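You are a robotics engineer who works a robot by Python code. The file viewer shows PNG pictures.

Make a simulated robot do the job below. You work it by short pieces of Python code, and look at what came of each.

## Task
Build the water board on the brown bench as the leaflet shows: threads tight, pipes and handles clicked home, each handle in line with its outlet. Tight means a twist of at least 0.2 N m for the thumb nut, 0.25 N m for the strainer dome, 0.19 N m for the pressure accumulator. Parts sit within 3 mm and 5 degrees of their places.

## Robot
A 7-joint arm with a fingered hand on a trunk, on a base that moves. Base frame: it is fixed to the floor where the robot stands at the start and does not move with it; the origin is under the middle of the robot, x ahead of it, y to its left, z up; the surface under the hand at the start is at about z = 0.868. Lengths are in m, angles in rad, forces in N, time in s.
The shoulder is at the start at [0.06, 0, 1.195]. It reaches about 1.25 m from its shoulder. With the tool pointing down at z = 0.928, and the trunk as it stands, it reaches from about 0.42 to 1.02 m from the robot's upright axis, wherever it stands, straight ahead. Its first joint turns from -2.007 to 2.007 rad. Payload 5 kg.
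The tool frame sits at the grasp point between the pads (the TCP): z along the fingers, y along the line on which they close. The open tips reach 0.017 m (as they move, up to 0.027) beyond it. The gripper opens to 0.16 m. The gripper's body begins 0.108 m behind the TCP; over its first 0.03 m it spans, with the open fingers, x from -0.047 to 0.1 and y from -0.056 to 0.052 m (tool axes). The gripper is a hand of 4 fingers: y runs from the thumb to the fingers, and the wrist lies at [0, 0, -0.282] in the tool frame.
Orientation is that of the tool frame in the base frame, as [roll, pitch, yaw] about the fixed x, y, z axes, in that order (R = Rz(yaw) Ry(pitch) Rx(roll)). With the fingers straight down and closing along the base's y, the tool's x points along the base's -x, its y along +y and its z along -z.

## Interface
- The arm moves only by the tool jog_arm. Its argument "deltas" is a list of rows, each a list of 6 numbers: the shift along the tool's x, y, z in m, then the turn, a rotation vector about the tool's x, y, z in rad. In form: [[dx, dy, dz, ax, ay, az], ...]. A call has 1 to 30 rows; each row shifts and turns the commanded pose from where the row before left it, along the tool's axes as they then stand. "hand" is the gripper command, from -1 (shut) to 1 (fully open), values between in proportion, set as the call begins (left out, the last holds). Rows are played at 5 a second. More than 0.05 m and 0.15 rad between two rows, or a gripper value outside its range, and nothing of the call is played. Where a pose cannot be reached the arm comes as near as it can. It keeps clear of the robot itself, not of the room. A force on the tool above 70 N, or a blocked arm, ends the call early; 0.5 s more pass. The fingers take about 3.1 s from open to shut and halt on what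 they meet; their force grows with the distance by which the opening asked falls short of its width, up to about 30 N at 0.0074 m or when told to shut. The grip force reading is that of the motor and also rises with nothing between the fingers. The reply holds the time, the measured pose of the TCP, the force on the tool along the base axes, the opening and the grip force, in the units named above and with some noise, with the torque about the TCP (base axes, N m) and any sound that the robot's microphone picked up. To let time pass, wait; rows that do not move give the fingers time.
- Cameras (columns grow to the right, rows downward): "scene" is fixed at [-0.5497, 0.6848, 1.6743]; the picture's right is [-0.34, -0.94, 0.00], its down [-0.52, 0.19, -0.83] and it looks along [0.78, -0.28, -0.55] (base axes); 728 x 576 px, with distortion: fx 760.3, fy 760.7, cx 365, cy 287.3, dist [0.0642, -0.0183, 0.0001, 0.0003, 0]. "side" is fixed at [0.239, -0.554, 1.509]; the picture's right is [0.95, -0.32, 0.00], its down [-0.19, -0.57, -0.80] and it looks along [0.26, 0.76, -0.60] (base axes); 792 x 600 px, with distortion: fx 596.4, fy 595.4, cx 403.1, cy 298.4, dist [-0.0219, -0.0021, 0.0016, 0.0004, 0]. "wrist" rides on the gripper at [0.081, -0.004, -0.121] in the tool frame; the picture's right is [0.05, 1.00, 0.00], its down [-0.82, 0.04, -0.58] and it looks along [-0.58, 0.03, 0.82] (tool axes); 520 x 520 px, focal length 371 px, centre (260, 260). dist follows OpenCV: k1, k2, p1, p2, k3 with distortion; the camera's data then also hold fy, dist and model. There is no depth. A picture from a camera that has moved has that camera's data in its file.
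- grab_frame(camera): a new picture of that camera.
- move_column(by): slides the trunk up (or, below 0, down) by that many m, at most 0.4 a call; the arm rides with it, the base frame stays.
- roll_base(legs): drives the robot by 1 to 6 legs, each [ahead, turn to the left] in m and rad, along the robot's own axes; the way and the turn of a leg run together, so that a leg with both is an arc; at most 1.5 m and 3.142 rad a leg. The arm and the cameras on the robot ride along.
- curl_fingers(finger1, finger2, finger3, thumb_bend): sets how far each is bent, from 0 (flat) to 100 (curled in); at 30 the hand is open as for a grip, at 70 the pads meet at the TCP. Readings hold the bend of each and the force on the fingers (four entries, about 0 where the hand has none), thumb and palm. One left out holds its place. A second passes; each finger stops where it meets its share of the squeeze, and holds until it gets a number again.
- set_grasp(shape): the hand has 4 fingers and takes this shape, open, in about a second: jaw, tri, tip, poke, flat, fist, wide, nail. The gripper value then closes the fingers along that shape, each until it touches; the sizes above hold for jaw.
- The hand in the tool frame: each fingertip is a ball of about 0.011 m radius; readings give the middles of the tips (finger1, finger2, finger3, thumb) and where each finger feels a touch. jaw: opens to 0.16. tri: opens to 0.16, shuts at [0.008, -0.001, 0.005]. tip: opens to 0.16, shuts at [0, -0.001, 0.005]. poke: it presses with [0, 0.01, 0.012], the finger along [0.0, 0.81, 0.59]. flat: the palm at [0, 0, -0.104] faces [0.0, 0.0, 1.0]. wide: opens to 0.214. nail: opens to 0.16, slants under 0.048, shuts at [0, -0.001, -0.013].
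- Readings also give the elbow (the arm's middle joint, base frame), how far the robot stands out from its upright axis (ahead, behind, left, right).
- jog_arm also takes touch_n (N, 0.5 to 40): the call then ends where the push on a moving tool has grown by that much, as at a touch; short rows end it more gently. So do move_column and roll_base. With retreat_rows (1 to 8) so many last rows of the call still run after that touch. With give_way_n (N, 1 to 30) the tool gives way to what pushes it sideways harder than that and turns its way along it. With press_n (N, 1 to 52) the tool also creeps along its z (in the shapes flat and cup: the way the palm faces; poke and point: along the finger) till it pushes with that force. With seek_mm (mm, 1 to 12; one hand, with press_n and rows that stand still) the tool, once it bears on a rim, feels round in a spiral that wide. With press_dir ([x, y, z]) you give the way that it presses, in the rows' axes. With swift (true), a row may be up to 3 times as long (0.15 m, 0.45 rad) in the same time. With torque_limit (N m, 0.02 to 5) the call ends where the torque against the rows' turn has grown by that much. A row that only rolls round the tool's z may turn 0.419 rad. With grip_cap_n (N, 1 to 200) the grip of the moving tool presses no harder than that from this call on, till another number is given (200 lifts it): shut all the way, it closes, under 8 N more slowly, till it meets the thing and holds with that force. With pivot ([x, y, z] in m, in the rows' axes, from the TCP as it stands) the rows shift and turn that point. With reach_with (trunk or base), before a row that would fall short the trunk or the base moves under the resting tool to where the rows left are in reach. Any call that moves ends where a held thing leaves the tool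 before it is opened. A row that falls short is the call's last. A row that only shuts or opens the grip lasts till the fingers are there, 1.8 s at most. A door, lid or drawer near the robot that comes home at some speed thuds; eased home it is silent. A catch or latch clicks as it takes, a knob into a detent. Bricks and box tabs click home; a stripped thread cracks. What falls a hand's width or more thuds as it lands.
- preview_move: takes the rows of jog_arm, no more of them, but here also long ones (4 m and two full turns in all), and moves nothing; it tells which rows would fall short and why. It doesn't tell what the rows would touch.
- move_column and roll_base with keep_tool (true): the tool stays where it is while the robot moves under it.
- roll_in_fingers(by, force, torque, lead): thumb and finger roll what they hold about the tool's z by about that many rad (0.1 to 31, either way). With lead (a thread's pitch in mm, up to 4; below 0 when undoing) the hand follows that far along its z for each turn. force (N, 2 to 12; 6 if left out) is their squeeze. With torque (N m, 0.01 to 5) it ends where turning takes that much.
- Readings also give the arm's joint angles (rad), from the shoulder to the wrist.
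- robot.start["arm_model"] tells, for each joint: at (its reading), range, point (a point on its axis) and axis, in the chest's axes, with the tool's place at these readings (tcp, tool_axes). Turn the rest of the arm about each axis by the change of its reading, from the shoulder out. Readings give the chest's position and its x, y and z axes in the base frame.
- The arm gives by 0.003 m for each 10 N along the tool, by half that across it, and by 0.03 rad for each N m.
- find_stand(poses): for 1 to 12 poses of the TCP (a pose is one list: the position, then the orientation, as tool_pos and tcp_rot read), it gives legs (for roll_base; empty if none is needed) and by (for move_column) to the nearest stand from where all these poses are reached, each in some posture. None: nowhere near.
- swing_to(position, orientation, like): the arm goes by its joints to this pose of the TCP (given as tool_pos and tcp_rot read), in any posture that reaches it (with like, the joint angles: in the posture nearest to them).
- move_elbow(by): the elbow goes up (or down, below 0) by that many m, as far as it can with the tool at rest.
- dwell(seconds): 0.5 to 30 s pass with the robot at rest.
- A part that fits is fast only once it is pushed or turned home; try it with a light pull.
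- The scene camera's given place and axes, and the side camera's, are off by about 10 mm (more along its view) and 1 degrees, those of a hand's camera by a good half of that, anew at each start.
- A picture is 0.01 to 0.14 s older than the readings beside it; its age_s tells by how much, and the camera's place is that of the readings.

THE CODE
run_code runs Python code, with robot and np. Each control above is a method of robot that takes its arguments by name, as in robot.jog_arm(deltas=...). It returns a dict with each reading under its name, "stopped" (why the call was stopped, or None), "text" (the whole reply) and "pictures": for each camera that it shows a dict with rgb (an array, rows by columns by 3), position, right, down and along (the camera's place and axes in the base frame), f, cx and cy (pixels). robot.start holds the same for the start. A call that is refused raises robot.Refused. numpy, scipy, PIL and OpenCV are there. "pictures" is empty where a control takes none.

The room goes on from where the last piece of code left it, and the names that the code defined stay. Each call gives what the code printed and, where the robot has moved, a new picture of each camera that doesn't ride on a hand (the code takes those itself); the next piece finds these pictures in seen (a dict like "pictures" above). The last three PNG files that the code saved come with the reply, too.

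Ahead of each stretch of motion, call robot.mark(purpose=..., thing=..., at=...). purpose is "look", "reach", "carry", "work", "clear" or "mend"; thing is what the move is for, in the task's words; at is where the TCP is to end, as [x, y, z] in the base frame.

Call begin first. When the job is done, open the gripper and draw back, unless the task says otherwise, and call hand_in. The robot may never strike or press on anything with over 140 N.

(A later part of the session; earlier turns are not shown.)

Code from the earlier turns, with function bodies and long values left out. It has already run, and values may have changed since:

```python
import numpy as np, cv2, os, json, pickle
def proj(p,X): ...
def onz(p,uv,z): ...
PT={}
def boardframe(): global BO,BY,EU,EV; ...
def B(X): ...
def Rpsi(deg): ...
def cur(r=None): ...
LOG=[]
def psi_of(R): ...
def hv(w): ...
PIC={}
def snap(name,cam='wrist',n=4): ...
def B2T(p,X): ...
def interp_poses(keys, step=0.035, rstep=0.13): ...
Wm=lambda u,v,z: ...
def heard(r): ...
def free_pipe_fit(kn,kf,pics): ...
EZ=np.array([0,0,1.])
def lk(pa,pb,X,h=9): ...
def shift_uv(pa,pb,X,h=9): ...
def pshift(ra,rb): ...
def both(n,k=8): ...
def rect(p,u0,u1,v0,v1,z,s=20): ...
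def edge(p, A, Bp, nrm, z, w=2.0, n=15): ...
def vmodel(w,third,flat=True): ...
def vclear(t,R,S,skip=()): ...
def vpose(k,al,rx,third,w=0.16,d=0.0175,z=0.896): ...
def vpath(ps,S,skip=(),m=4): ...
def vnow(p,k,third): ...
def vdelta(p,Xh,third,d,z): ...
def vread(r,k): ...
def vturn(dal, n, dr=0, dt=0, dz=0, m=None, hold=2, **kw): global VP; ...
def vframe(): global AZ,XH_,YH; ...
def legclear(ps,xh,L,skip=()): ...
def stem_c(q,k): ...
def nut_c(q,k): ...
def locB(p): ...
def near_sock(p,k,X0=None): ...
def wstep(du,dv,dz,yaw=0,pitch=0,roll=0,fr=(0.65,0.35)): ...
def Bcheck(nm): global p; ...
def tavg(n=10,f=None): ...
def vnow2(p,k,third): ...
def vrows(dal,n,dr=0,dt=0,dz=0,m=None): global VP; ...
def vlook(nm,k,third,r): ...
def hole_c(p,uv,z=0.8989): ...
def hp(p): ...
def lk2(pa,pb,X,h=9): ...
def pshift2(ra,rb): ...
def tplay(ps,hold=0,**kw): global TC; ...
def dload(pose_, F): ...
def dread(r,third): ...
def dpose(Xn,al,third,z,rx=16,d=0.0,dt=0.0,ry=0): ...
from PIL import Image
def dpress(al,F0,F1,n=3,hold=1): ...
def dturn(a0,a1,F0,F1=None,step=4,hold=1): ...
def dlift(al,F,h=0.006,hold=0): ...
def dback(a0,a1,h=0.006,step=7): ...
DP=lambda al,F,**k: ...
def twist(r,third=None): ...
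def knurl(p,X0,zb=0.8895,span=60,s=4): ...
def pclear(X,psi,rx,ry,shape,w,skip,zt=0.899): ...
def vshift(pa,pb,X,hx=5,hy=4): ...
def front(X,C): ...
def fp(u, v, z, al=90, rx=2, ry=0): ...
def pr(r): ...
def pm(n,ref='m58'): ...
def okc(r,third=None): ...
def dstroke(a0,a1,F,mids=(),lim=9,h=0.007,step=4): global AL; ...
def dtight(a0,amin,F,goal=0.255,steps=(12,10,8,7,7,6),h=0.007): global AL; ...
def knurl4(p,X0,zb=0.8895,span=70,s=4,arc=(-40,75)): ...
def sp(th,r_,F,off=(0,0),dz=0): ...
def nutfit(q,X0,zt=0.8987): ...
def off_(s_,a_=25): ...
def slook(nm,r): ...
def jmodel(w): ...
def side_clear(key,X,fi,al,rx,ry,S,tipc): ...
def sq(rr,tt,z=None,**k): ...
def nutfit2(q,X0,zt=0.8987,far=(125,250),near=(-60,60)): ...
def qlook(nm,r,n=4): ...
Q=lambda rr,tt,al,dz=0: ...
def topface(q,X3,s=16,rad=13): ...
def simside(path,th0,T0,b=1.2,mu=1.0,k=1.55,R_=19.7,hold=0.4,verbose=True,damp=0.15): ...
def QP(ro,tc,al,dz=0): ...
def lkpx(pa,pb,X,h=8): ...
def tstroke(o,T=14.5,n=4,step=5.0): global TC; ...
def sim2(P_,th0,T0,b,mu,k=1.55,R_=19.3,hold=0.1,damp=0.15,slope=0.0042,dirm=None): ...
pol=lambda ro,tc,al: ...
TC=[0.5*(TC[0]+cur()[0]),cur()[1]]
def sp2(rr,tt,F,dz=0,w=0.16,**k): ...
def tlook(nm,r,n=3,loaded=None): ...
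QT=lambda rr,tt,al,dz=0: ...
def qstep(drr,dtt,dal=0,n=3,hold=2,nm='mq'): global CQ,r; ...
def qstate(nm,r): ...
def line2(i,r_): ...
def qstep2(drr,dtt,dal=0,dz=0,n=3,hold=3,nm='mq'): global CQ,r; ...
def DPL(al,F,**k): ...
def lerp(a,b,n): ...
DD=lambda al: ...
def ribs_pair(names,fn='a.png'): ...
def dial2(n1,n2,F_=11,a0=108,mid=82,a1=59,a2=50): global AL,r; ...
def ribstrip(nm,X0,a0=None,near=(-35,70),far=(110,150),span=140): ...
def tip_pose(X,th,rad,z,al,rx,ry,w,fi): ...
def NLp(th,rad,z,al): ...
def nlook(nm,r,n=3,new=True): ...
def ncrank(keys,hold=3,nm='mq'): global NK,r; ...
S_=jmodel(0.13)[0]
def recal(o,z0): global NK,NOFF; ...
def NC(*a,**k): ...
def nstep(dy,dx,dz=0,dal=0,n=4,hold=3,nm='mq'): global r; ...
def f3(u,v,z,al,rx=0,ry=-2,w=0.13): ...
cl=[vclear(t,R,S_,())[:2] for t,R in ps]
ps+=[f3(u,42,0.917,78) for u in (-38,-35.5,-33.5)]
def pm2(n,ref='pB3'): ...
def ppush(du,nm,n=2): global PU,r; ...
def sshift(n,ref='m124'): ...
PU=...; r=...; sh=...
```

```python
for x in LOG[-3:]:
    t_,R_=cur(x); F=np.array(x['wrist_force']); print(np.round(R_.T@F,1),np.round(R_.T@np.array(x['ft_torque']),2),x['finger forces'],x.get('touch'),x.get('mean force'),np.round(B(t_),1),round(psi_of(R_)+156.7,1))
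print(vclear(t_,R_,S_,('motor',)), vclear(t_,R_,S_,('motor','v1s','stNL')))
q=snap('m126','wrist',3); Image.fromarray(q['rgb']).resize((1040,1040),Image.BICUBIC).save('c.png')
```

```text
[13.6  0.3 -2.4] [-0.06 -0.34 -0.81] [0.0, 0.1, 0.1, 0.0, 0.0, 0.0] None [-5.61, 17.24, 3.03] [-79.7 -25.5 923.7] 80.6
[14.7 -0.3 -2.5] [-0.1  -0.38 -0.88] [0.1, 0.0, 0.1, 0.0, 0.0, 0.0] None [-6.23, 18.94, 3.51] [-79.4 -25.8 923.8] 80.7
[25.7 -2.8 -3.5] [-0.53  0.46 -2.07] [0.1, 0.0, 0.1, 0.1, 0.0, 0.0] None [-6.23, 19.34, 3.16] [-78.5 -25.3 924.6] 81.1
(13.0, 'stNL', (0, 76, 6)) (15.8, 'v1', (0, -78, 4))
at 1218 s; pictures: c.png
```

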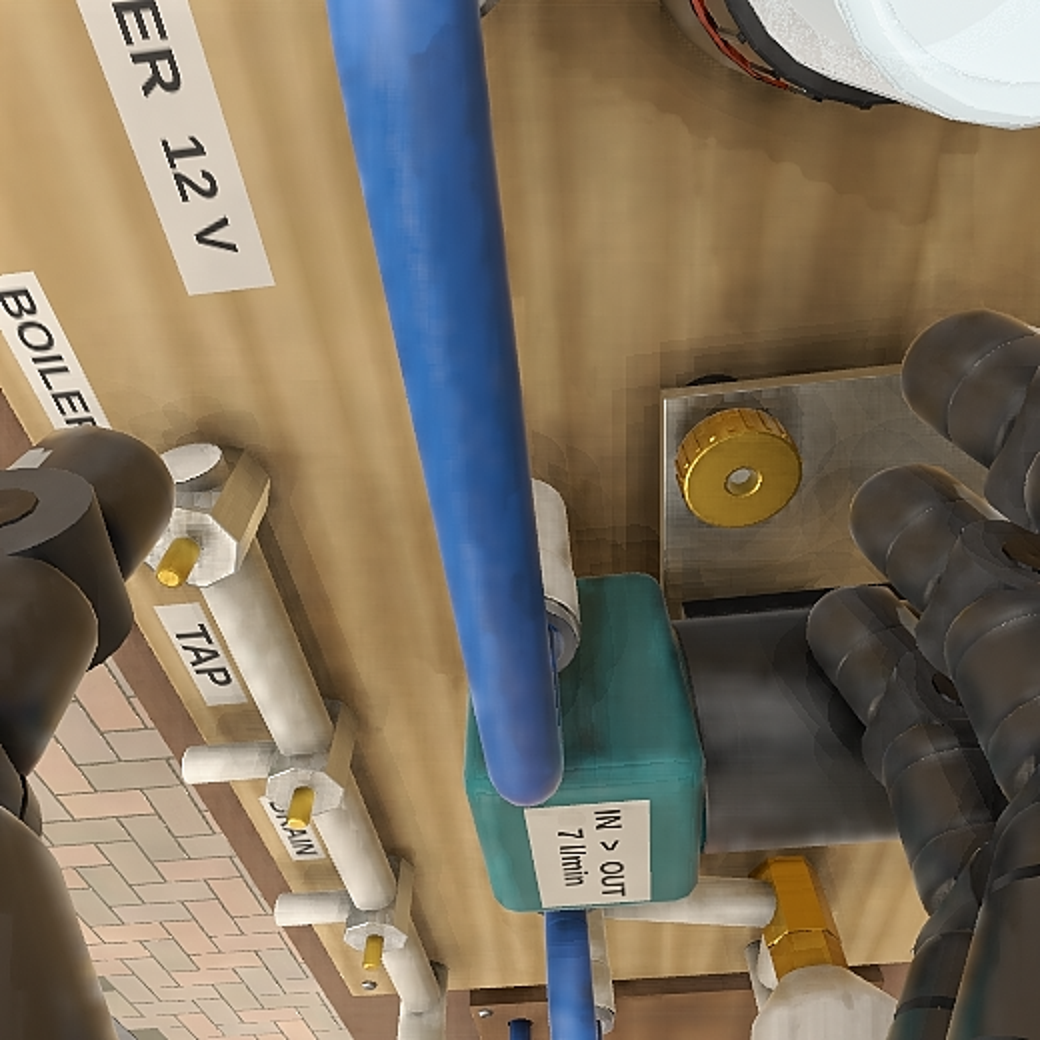

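```python
RA=Rpsi(-66.7); gA=Wm(-109.5,-26.4,0.9710)
ps=[f3(u,42,0.917,78) for u in (-31,-36,-42)]+interp_poses([f3(-42,42,0.917,78),f3(-50,42,0.94,80),(Wm(-100,-26.4,0.985),Rpsi(-70))],step=0.022,rstep=0.1)
print([vclear(t,R,S_,('motor',))[:2] for t,R in ps])
robot.mark(purpose='reach',thing='pipe A (strainer to pump)',at=[float(x) for x in gA])
r=tplay(ps,0,show=False); print(heard(r))
ps=[(Wm(-100-9.5*min(1,k/5),-26.4,0.985-max(0,k-6)*0.0035),Rpsi(-70+3.3*min(1,k/4))) for k in range(1,11)]
for k,(t,R) in enumerate(ps): print(k,vclear(t,R,jmodel(max(0.034,0.13-0.01*k))[0],())[:2],end=' ')
r=tplay(ps,1,show=False,hand=hv(0.032)); pr(r); print(r['gripper_width'],np.round(B(cur(r)[0]),1)); pm2('m127')
q=snap('m127','wrist',4); Image.fromarray(q['rgb']).resize((1040,1040),Image.BICUBIC).save('c.png')
x=free_pipe_fit('sStrOut','pL',[PIC['m127s'],PIC['m127c'],q]); xb=free_pipe_fit('pR2','sAccIn',[PIC['m127s'],PIC['m127c']])
```

```text
[(9.7, 'stNL'), (9.3, 'stNL'), (9.6, 'stNL'), (19.2, 'stNL'), (20.7, 'dome'), (17.5, 'dome'), (22.8, 'dome')]
['stops so far: 1, the hardest at 86 N']
0 (21.2, 'dome') 1 (19.0, 'dome') 2 (17.5, 'dome') 3 (16.8, 'dome') 4 (16.6, 'dome') 5 (16.7, 'dome') 6 (13.6, 'dome') 7 (11.0, 'dome') 8 (9.3, 'dome') 9 (8.8, 'dome') Fu -0.7 Fv -0.0 Fz -1.0 [0.1, 0.1, 0.0, 0.0, 0.0, 0.1] None None
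0.0314 [-110.5  -25.   971.6]
   label [-0.44 -0.12  0.99] [ 0.12 -0.31  0.55]
      pL [-0.11 -0.25  0.94] [-0.31 -0.18  0.95]
      pR [-0.57 -0.17  0.95] [-0.23  0.09  0.95]
 headlow [-0.76 -0.07  0.94] [-0.21 -0.08  0.98]
     NRc [-0.46  0.02  0.95] [-0.41 -0.16  0.85]
     FRc [-0.34  0.11  0.96] [-213.01  -86.33   -0.18]
sStrOut pL xy off [ 1.  -0.4 -0.1  1.5] bar z [0.9625 0.9616] [38, 36, 58]
pR2 sAccIn xy off [-0.  -0.3  0.4 -0.8] bar z [0.9642 0.9636] [50, 52]
at 1222 s; pictures: scene, side, c.png
```

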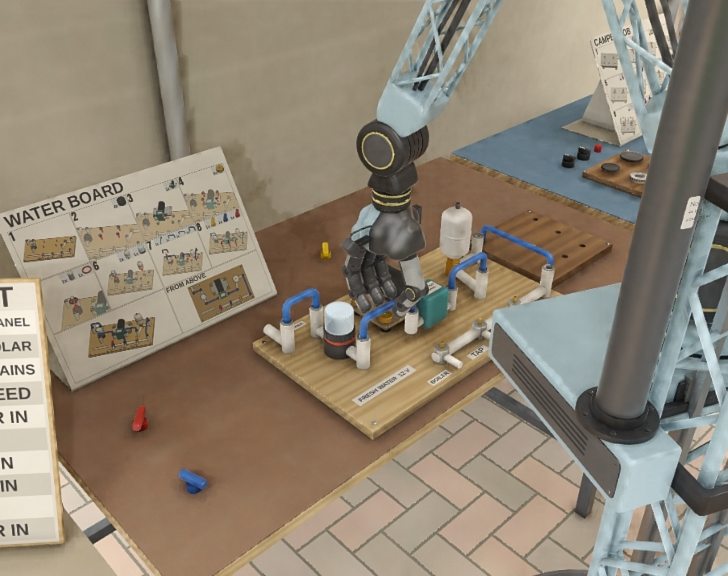

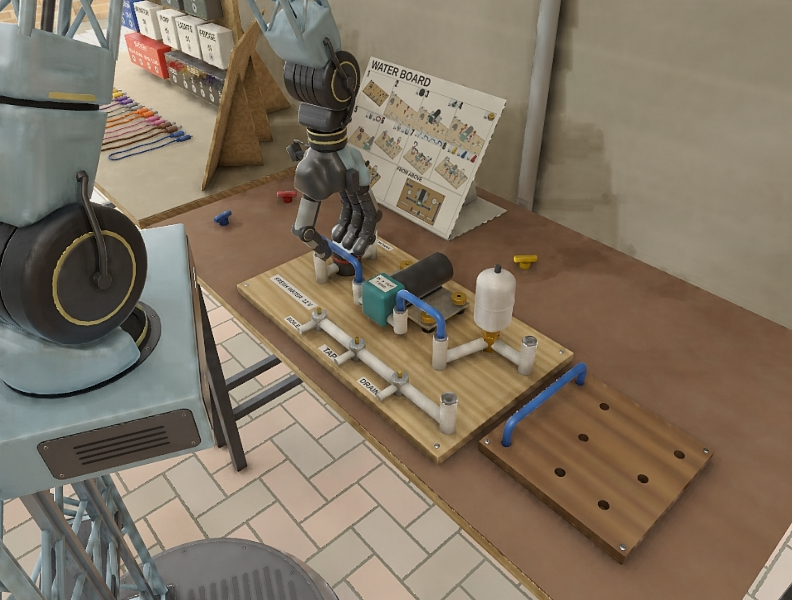

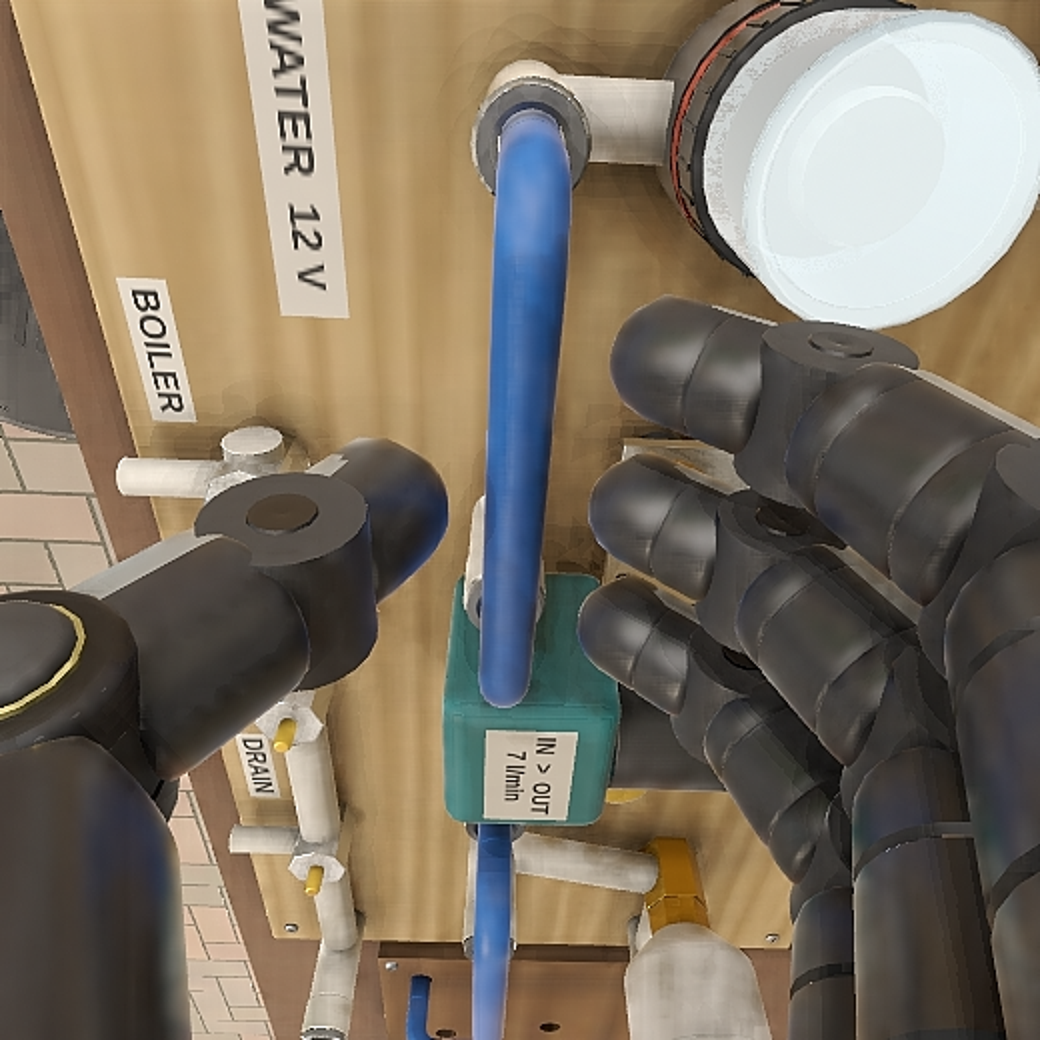

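```python
def bar_y(q,zb=0.9635,rows=(215,235,255,275)):
    o=[]; bm=q['rgb'].astype(float); bl=bm[...,2]-bm[...,0]
    for y_ in rows:
        xs=np.where(bl[y_,225:300]>35)[0]+225
        if len(xs)>10: o.append(B2T(q,onz(q,np.array([(xs.min()+xs.max())/2,y_]),zb))*1000)
    return np.array(o)
print(bar_y(q).round(1))
by=bar_y(q); dy=(by[:,1].mean()+1.5)/1000; print(dy)
def vmove(dz,n=1,hold=2,d=np.zeros(3),**kw):
    global r
    t0,R0_=TC; r=tplay([(t0+(EZ*dz/1000+d)*k/n,R0_) for k in range(1,n+1)],hold,show=False,**kw)
    F=np.array(r.get('mean force',r['wrist_force'])); print('dz %.1f z %.4f Fu %.1f Fv %.1f Fz %.1f (%.1f) w %.1f'%(dz,r['tool_pos'][2],F@EU,F@EV,F[2],r['wrist_force'][2],r['gripper_width']*1000),r['finger forces'][:4],[h for h in heard(r) if 'heard' in h],[None if t is None else round(t[2]*1000,1) for t in (r.get('touch') or [])]); return F
robot.mark(purpose='work',thing='pipe A (strainer to pump)',at=[float(x) for x in gA])
F=vmove(-0.7,1,8,d=TC[1][:,1]*dy,hand=-1,grip_cap_n=16)
```

```text
[[ 15.9  -1.7   7.3]
 [  7.4  -1.9   7.3]
 [ -1.6  -1.9   7.3]
 [-11.4  -1.9   7.3]]
-0.00032184245183328566
dz -0.7 z 0.9713 Fu -0.0 Fv 0.2 Fz 0.2 (0.3) w 7.6 [4.5, 5.4, 4.9, 0.1] [] [7.3, 6.6, 7.1, 6.4]
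at 1225 s; pictures: scene, side
```

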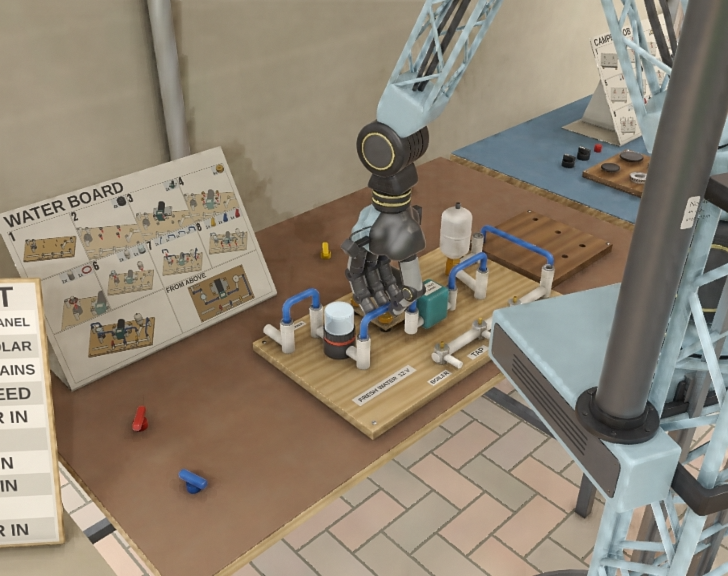

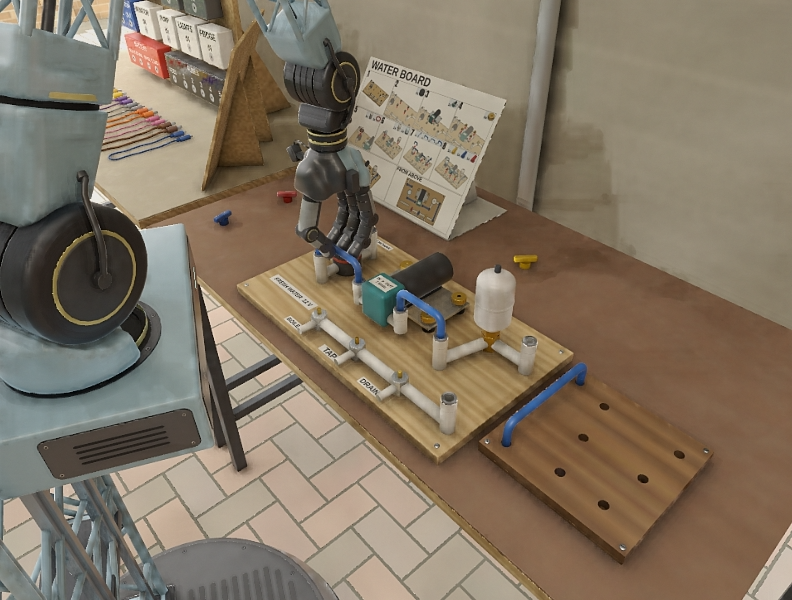

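```python
F=vmove(1.2,2,3)
```

```text
dz 1.2 z 0.9725 Fu 0.2 Fv 1.4 Fz 0.9 (1.5) w 7.6 [4.9, 5.7, 5.2, 0.0] [] [8.0, 7.2, 6.8, 6.2]
at 1226 s; pictures: scene, side
```

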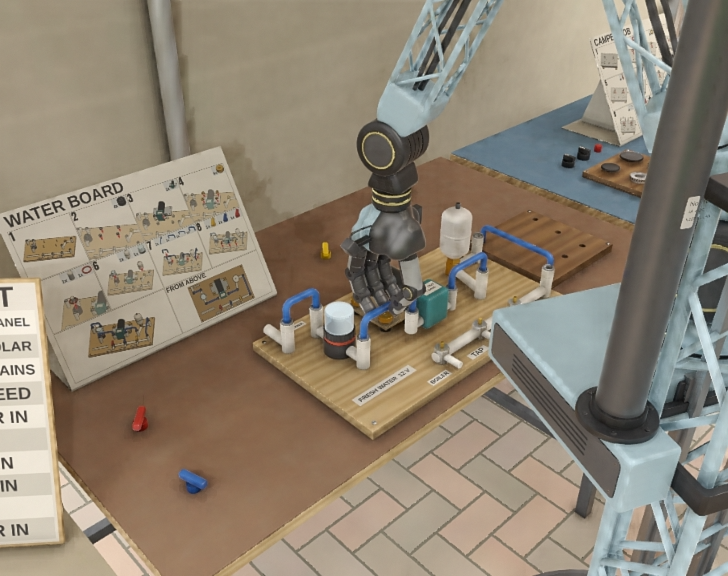

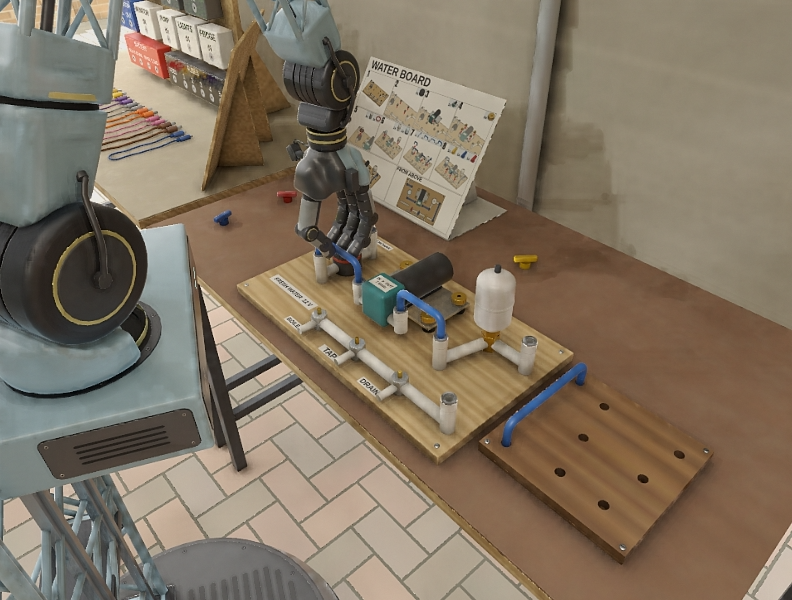

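```python
def pipe_dz(ra,rb,pts):
    for X in pts:
        o=[]
        for c in 'sc':
            pa=PIC[ra+c]; d=lk2(pa,PIC[rb+c],X,h=6); Y=X+(d[0]*EU+d[1]*EV)/1000; du=proj(pa,Y)-proj(pa,X); ez=proj(pa,X+EZ*0.001)-proj(pa,X); o.append((round(float(du@ez/(ez@ez)),2),d[2]))
        print(np.round(B(X)),o)
both('m128',8); ptsA=[Wm(-163,-26.2,0.960),Wm(-56,-27,0.960)]; pipe_dz('m127','m128',ptsA)
q=snap('m128','wrist',4); Image.fromarray(np.hstack([cv2.resize(PIC[n]['rgb'][10:330,180:340],None,fx=3,fy=3,interpolation=cv2.INTER_CUBIC) for n in ('m127','m128')])).save('a.png')
```

```text
[-163.  -26.  960.] [(-8.5, np.float64(0.19)), (-0.4, np.float64(0.95))]
[-56. -27. 960.] [(-0.23, np.float64(0.93)), (0.4, np.float64(-0.26))]
at 1226 s; pictures: a.png
```

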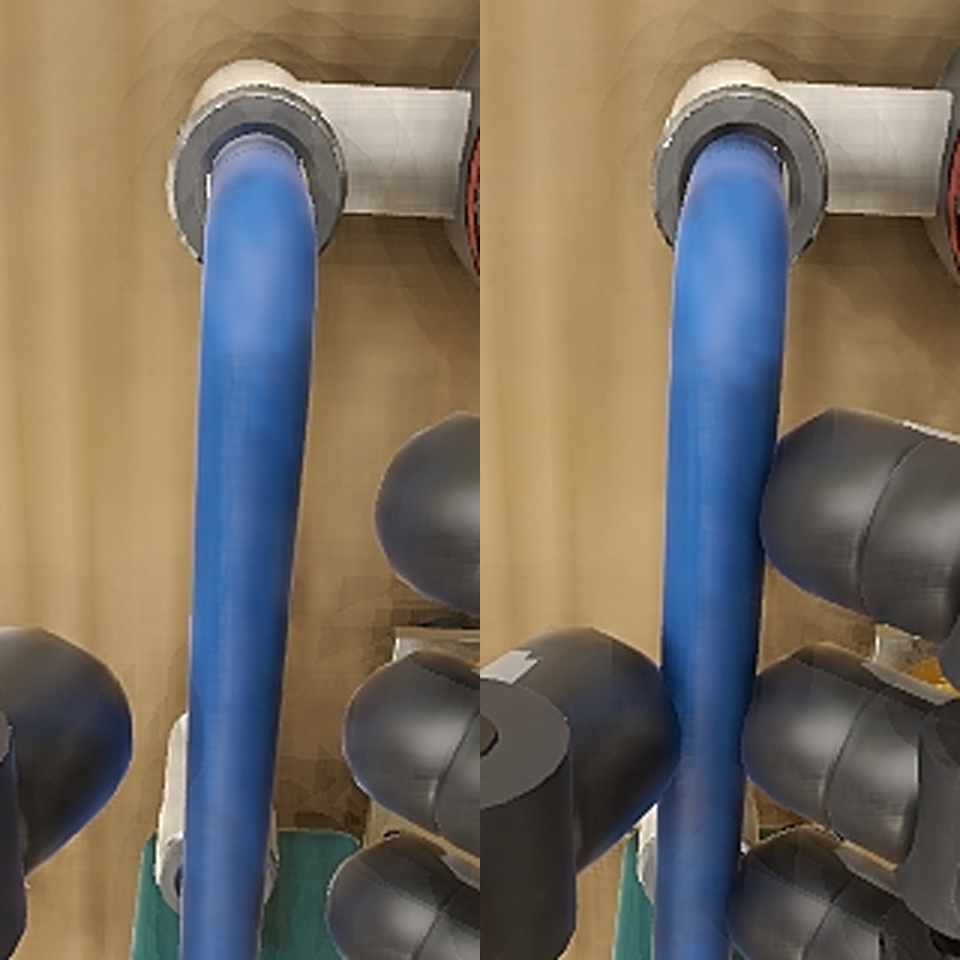

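```python
F=vmove(1.5,2,3); both('m129',8); pipe_dz('m128','m129',ptsA)
```

```text
dz 1.5 z 0.9740 Fu 0.6 Fv 0.3 Fz -0.4 (-0.3) w 8.0 [4.6, 5.5, 5.0, 0.0] [] [6.4, 7.3, 6.8, 6.5]
[-163.  -26.  960.] [(2.13, np.float64(0.97)), (1.03, np.float64(0.93))]
[-56. -27. 960.] [(1.33, np.float64(0.97)), (2.14, np.float64(0.96))]
at 1227 s; pictures: scene, side
```

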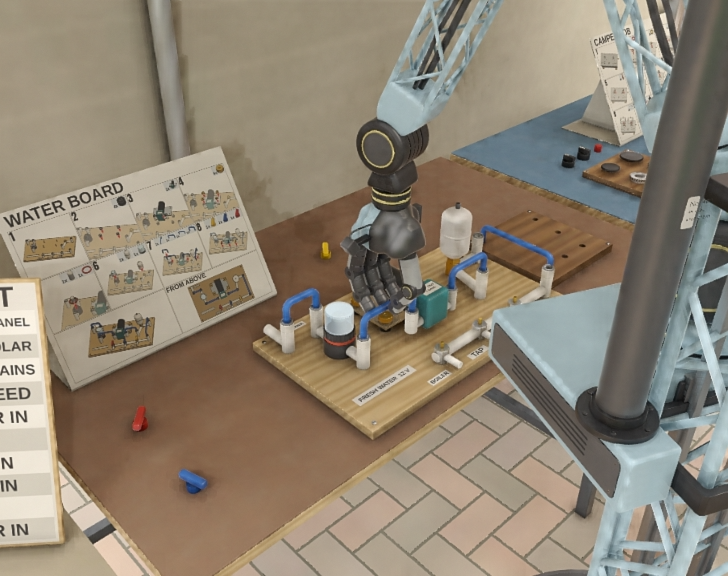

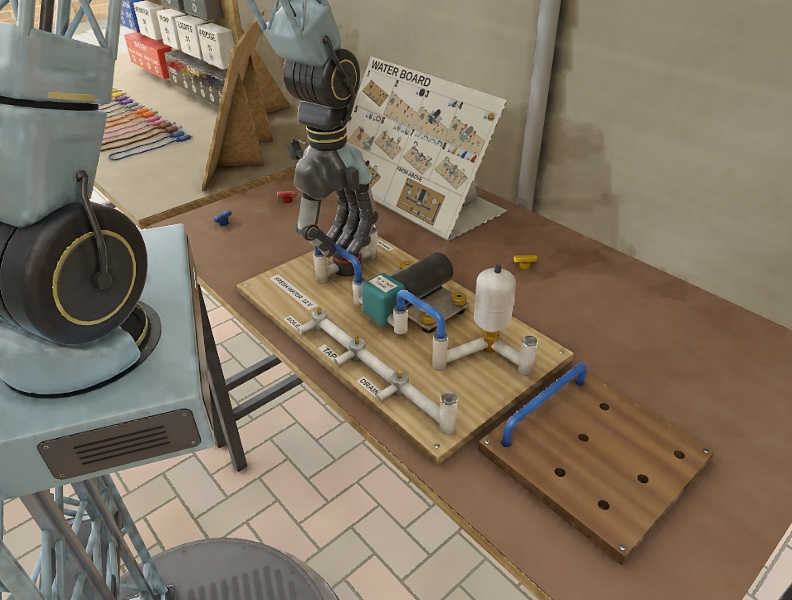

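```python
def l3(i):
    x=LOG[i]; F=np.array(x['wrist_force']); Fm=x.get('mean force'); b=B(np.array(x['tool_pos']))
    return '%d t%.1f (%.1f,%.1f,%.1f) w%.1f F(%.1f,%.1f,%.1f) mz %s ff%s tz%s %s %s'%(i,x['time'],*b,x['gripper_width']*1000,F@EU,F@EV,F[2],None if Fm is None else Fm[2],x['finger forces'][:4],[None if t is None else round(t[2]*1000) for t in (x.get('touch') or [])],[l for l in x['text'].split('\n') if l.startswith('heard')],(x['stopped'] or '')[:30])
for i in list(range(251,259))+list(range(287,315))+list(range(358,369)): print(l3(i))
```

```text
251 t736.1 (-197.6,94.8,979.9) w7.8 F(0.2,-0.4,-0.8) mz None ff[2.3, 3.3, 2.6, 0.0] tz[8, 8, 8, 6] [] stopped in row 7: the force on
252 t736.7 (-197.8,94.9,980.0) w7.1 F(0.6,-0.1,-2.0) mz -1.5 ff[6.1, 7.2, 6.4, 0.0] tz[8, 7, 8, 7] [] 
253 t738.9 (-198.5,95.1,971.1) w8.8 F(1.4,-0.7,4.4) mz None ff[7.3, 8.3, 8.3, 0.1] tz[8, 8, 6, 6] ['heard: snap'] stopped in row 8: the force on
254 t740.5 (-198.6,95.0,971.0) w8.7 F(1.7,0.0,5.4) mz None ff[8.8, 10.1, 9.7, 0.0] tz[8, 7, 7, 6] [] stopped in row 5: the force on
255 t741.8 (-198.8,96.0,971.1) w8.6 F(1.1,0.3,-8.7) mz -7.93 ff[7.0, 8.2, 7.5, 0.0] tz[8, 8, 8, 6] [] 
256 t743.3 (-198.1,93.7,1000.2) w27.2 F(0.6,-0.2,1.0) mz None ff[0.0, 0.1, 0.0, 0.0] tz[] [] 
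257 t747.0 (420.9,88.1,938.4) w27.7 F(-0.5,-0.7,0.3) mz -0.04 ff[0.1, 0.0, 0.0, 0.0] tz[] [] 
258 t747.8 (421.0,88.6,912.9) w27.7 F(-0.4,-0.4,-0.8) mz None ff[0.1, 0.0, 0.1, 0.0] tz[] [] 
287 t798.7 (-129.6,-25.4,977.6) w8.4 F(-29.2,1.7,17.1) mz 17.61 ff[10.5, 10.0, 9.5, 0.0] tz[6, 6, 6, 4] [] 
288 t800.2 (-131.3,-27.5,971.4) w8.4 F(-21.6,0.9,11.9) mz 12.2 ff[9.0, 9.9, 10.2, 0.0] tz[7, 5, 4, 4] [] 
289 t801.5 (-134.5,-26.2,968.9) w8.4 F(1.7,0.0,8.2) mz 8.91 ff[7.8, 9.8, 10.6, 0.0] tz[7, 5, 5, 4] ['heard: snap'] 
290 t802.8 (-133.7,-26.6,970.8) w7.9 F(0.6,1.8,0.8) mz -0.1 ff[7.4, 9.3, 9.5, 0.0] tz[7, 6, 6, 4] ['heard: pop'] 
291 t804.6 (-134.3,-26.4,970.6) w26.0 F(-0.1,0.3,0.5) mz -0.1 ff[0.1, 0.0, 0.0, 0.0] tz[] [] 
292 t806.0 (-108.4,-27.8,975.8) w26.0 F(-0.1,0.2,0.8) mz 0.21 ff[0.0, 0.0, 0.0, 0.0] tz[] [] 
293 t807.5 (-109.2,-27.0,971.3) w9.7 F(-0.5,0.9,-0.4) mz 0.22 ff[6.3, 7.3, 6.8, 0.0] tz[4, 5, 6, 3] [] 
294 t808.7 (-109.1,-27.2,977.6) w9.8 F(1.1,1.0,-1.6) mz -0.65 ff[6.5, 7.3, 6.8, 0.1] tz[5, 5, 5, 4] [] 
295 t810.8 (-109.2,-26.2,966.5) w11.2 F(1.2,-1.0,3.1) mz None ff[6.8, 7.6, 7.3, 0.1] tz[4, 4, 3, 3] ['heard: snap'] stopped in row 7: the force on
296 t812.0 (-109.8,-27.4,970.7) w11.1 F(0.9,0.7,-1.5) mz -0.69 ff[6.7, 7.3, 6.9, 0.1] tz[5, 4, 5, 4] ['heard: pop'] 
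297 t812.7 (-109.2,-26.4,975.5) w11.1 F(0.6,0.1,-0.4) mz None ff[6.5, 7.3, 6.9, 0.1] tz[5, 4, 5, 3] [] 
298 t813.8 (-108.2,-26.0,967.8) w11.1 F(4.1,1.3,2.7) mz 2.68 ff[6.8, 7.6, 7.4, 0.0] tz[4, 4, 5, 3] ['heard: snap'] 
299 t814.5 (-108.1,-26.1,967.6) w11.1 F(1.8,1.1,5.9) mz 5.2 ff[7.1, 7.8, 7.4, 0.1] tz[4, 4, 5, 3] [] 
300 t815.2 (-108.1,-26.1,967.3) w11.2 F(1.5,2.4,10.7) mz 10.47 ff[7.2, 8.0, 7.3, 0.0] tz[4, 4, 5, 2] [] 
301 t815.9 (-106.9,-26.1,966.5) w11.5 F(3.3,0.2,11.9) mz 11.47 ff[7.2, 7.7, 7.3, 0.0] tz[4, 4, 4, 3] [] 
302 t816.6 (-106.9,-26.1,966.2) w11.6 F(4.1,-0.3,13.9) mz 13.95 ff[7.2, 7.8, 7.3, 0.0] tz[3, 4, 4, 2] [] 
303 t817.3 (-106.9,-26.1,966.0) w11.5 F(3.7,0.2,17.2) mz 16.54 ff[7.4, 8.1, 7.5, 0.0] tz[3, 4, 4, 2] [] 
304 t818.0 (-109.2,-26.7,965.8) w11.6 F(4.1,-0.7,19.7) mz 19.11 ff[7.6, 8.2, 7.5, 0.1] tz[3, 4, 4, 2] [] 
305 t818.7 (-109.2,-26.9,965.4) w11.8 F(2.4,1.1,21.9) mz 21.52 ff[8.0, 8.6, 7.8, 0.1] tz[3, 3, 2, 2] [] 
306 t819.4 (-109.2,-26.8,964.6) w12.2 F(3.7,-1.3,22.2) mz 22.87 ff[7.7, 8.4, 7.8, 0.0] tz[3, 3, 4, 2] [] 
307 t820.5 (-109.7,-26.7,955.8) w5.4 F(0.3,-0.8,-1.6) mz -0.39 ff[1.5, 0.0, 2.0, 0.0] tz[-10, None, -8, None] ['heard: pop'] 
308 t822.4 (-109.8,-26.3,955.9) w25.2 F(1.0,0.0,-0.9) mz -0.53 ff[0.0, 0.0, 0.0, 0.0] tz[] [] 
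309 t823.5 (-109.1,-27.6,972.4) w25.2 F(0.1,0.5,0.2) mz -0.36 ff[0.0, 0.0, 0.0, 0.0] tz[] [] 
310 t825.3 (-108.3,-25.8,979.6) w2.9 F(0.1,0.1,0.5) mz 0.85 ff[1.8, 0.8, 2.1, 0.0] tz[11, 11, 10, 11] [] 
311 t826.6 (-110.1,-26.4,977.7) w2.9 F(0.6,0.2,3.1) mz None ff[1.7, 1.1, 2.0, 0.0] tz[10, 10, 10, 10] [] stopped in row 4: the force on
312 t827.3 (-109.5,-26.2,977.2) w2.9 F(0.2,4.7,7.5) mz 6.66 ff[2.8, 1.8, 3.1, 0.0] tz[9, 10, 10, 9] ['heard: snap'] 
313 t828.8 (-108.2,-26.8,971.0) w17.3 F(-0.9,0.0,0.8) mz None ff[0.0, 0.1, 0.0, 0.0] tz[] ['heard: pop'] 
314 t829.8 (-97.6,11.2,1029.3) w21.6 F(0.3,0.3,0.3) mz None ff[0.1, 0.0, 0.0, 0.0] tz[] [] 
358 t916.9 (97.8,-26.9,985.2) w0.2 F(-0.5,0.1,1.2) mz None ff[0.1, 0.0, 0.0, 0.0] tz[] [] stopped in row 5: the held thi
359 t918.8 (97.6,-28.4,971.1) w20.8 F(-0.0,-1.1,0.6) mz None ff[0.0, 0.0, 0.0, 0.0] tz[] [] 
360 t920.4 (97.6,-28.1,971.4) w8.1 F(-0.5,0.8,-0.3) mz 0.49 ff[5.2, 4.2, 5.3, 0.0] tz[5, 6, 5, 5] [] 
361 t921.9 (97.0,-26.1,968.7) w8.3 F(0.0,3.1,3.7) mz 3.53 ff[6.3, 4.9, 6.1, 0.0] tz[6, 5, 5, 4] ['heard: snap'] 
362 t923.2 (97.6,-26.6,968.9) w7.9 F(-0.7,2.8,-1.0) mz -1.59 ff[5.5, 4.3, 5.5, 0.1] tz[7, 6, 6, 5] [] 
363 t924.1 (98.0,-26.3,973.1) w7.5 F(-0.4,0.7,-0.1) mz 0.08 ff[4.4, 3.4, 5.1, 0.0] tz[4, 6, 5, 4] ['heard: pop'] 
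364 t926.4 (98.3,-25.8,967.9) w7.5 F(-2.4,1.6,4.8) mz 3.53 ff[6.7, 6.2, 6.9, 0.0] tz[5, 5, 4, 4] ['heard: snap'] 
365 t927.3 (98.2,-25.7,967.4) w7.4 F(-0.5,-0.4,9.4) mz 9.37 ff[6.9, 6.5, 7.2, 0.1] tz[5, 4, 6, 3] [] 
366 t928.2 (97.6,-24.9,967.7) w7.2 F(-0.5,-0.4,15.9) mz 15.02 ff[6.9, 6.9, 6.3, 0.0] tz[5, 4, 6, 3] [] 
367 t929.5 (97.7,-26.5,968.0) w6.1 F(-0.5,2.7,1.8) mz 1.23 ff[7.0, 6.9, 6.8, 0.1] tz[6, 5, 4, 4] [] 
368 t930.5 (97.6,-26.3,968.3) w6.0 F(0.1,0.9,-2.5) mz -1.95 ff[6.2, 6.2, 6.4, 0.1] tz[6, 5, 6, 4] []
at 1227 s; pictures: none, as the robot has not moved
```

```python
t0,R0_=TC
ps=[(t0+EZ*h/1000,R0_) for h in (3,6,6,3,0,-1.5,-2.7,-3.8)]
r=tplay(ps,2,show=False); print(l3(len(LOG)-1))
```

```text
522 t1229.4 (-110.5,-25.7,970.9) w8.0 F(0.1,1.4,3.5) mz 2.6 ff[5.3, 6.0, 5.4, 0.0] tz[8, 7, 7, 6] []
at 1229 s; pictures: scene, side
```

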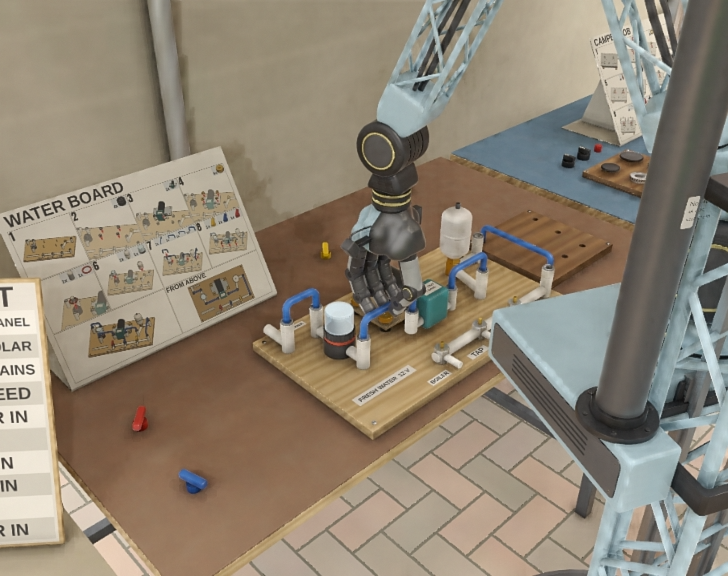

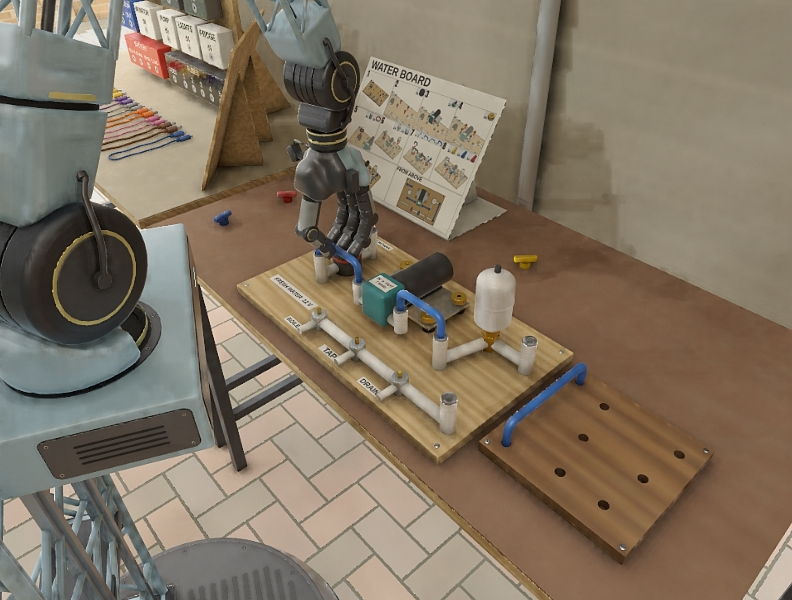

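```python
F=vmove(-1.5,2,2,d=-EV*0.0003); print(l3(len(LOG)-1))
```

```text
dz -1.5 z 0.9712 Fu 0.3 Fv 4.8 Fz 5.4 (5.9) w 8.2 [6.3, 6.7, 6.5, 0.0] ['heard: snap'] [7.2, 7.4, 6.7, 4.8]
523 t1230.4 (-110.9,-25.8,971.2) w8.2 F(0.6,4.7,5.9) mz 5.41 ff[6.3, 6.7, 6.5, 0.0] tz[7, 7, 7, 5] ['heard: snap']
at 1230 s; pictures: scene, side
```

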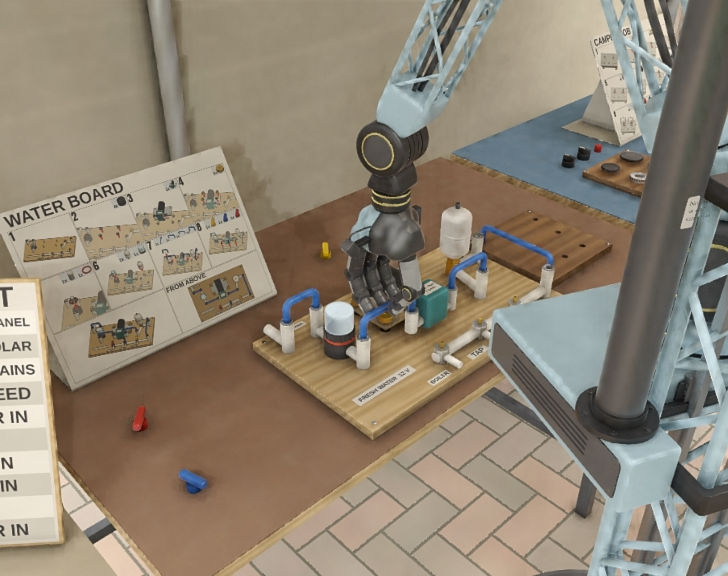

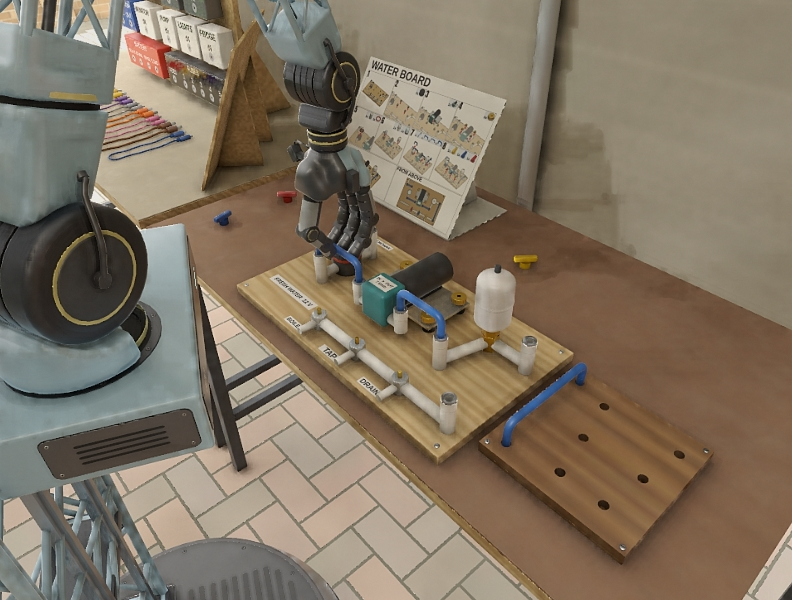

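```python
F=vmove(1.8,2,2,d=EV*0.002)
if 'pop' not in r['text']: F=vmove(1.4,2,3)
```

```text
dz 1.8 z 0.9715 Fu -0.6 Fv 2.7 Fz 0.8 (-0.6) w 8.1 [5.2, 5.7, 5.1, 0.0] [] [7.1, 7.3, 7.0, 5.7]
dz 1.4 z 0.9706 Fu 0.5 Fv 0.9 Fz -1.8 (-1.9) w 8.0 [4.3, 5.1, 4.4, 0.1] [] [7.0, 7.5, 7.3, 5.9]
at 1232 s; pictures: scene, side
```

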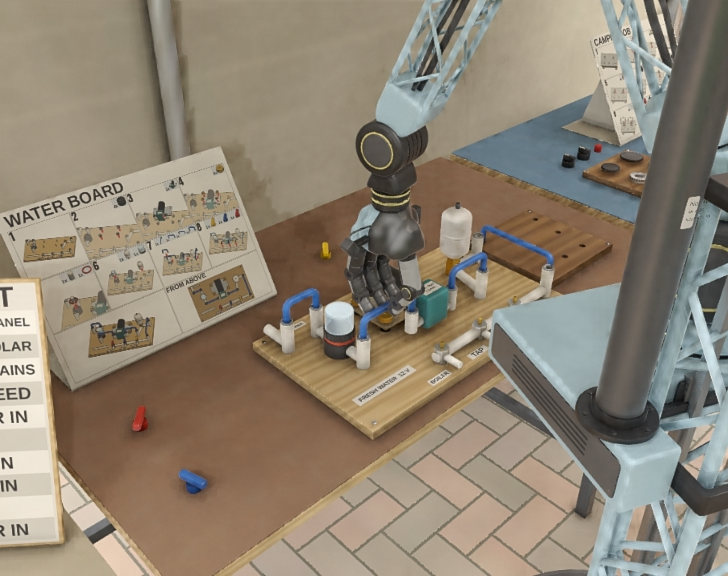

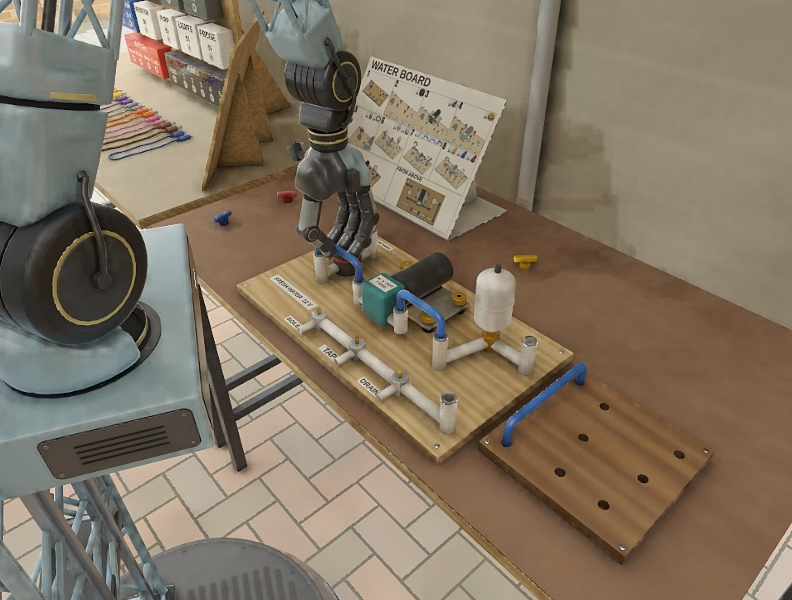

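```python
F=vmove(1.1,2,3)
```

```text
dz 1.1 z 0.9710 Fu 0.4 Fv 0.4 Fz -5.0 (-5.2) w 7.6 [4.0, 4.9, 4.1, 0.0] [] [7.4, 6.8, 7.3, 6.0]
at 1234 s; pictures: scene, side
```

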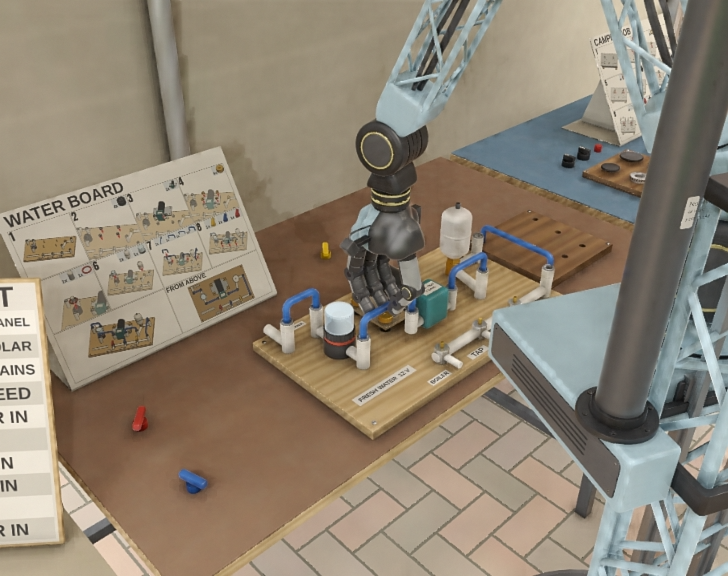

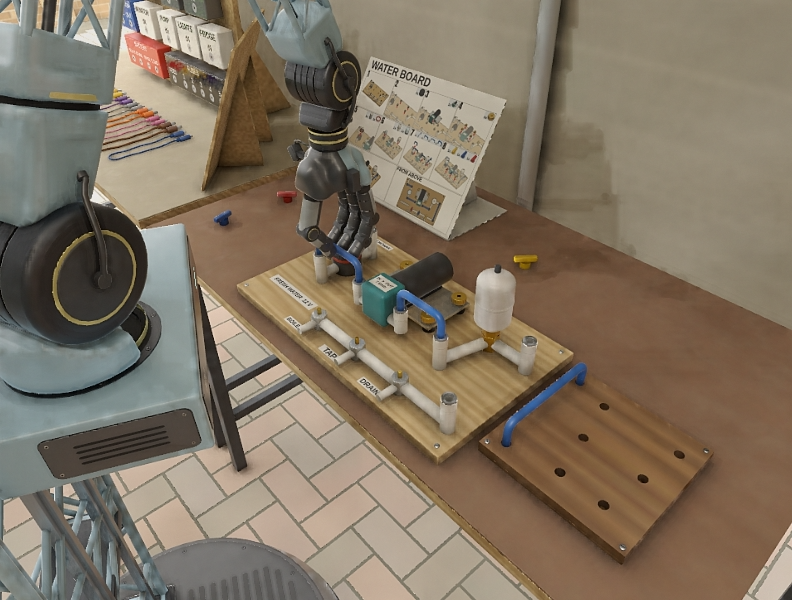

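```python
robot.mark(purpose='clear',thing='pipe A (strainer to pump)',at=[float(x) for x in TC[0]+EZ*0.015])
both('m130',6)
t0,R0_=TC; r=tplay([(t0-EZ*0.0016,R0_)],0,show=False); r=tplay([TC],3,show=False,hand=hv(0.028)); print(l3(len(LOG)-1))
gB=Wm(94,-25.8,0.9700)
ps=interp_poses([TC,(Wm(-100,-25,0.988),RA),(Wm(-40,-25.5,0.995),RA),(Wm(50,-25.8,0.993),RA),(Wm(90,-25.8,0.983),RA),(gB,RA)],step=0.03)
Sj=jmodel(0.028)[0]; cl=[vclear(t,R,Sj,('pipeA','pipeB'))[:2] for t,R in ps]; print(cl); assert min(c[0] for c in cl)>2
robot.mark(purpose='reach',thing='pipe B (pump to accumulator)',at=[float(x) for x in gB])
r=tplay(ps,2,show=False); print(l3(len(LOG)-1)); q=snap('m131','wrist',4); both('m131',8); print(bar_y(q).round(1)); Image.fromarray(q['rgb']).resize((1040,1040),Image.BICUBIC).save('c.png')
```

```text
528 t1236.0 (-110.7,-25.7,970.6) w28.6 F(0.0,1.3,0.1) mz 0.17 ff[0.0, 0.1, 0.0, 0.1] tz[] [] 
[(22.8, 'leg2A'), (22.5, 'leg2A'), (22.3, 'leg2A'), (24.2, 'leg2A'), (26.1, 'leg1B'), (24.5, 'leg1B'), (21.4, 'leg1B'), (16.2, 'leg1B'), (11.8, 'leg1B')]
529 t1238.7 (91.3,-25.3,971.8) w28.6 F(0.4,-0.1,0.0) mz -0.03 ff[0.0, 0.0, 0.1, 0.0] tz[] [] 
[[ 15.7  -2.6   7.6]
 [  7.2  -2.6   7.6]
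 [ -1.9  -2.6   7.6]
 [-11.7  -2.3   7.6]]
at 1239 s; pictures: scene, side, c.png
```

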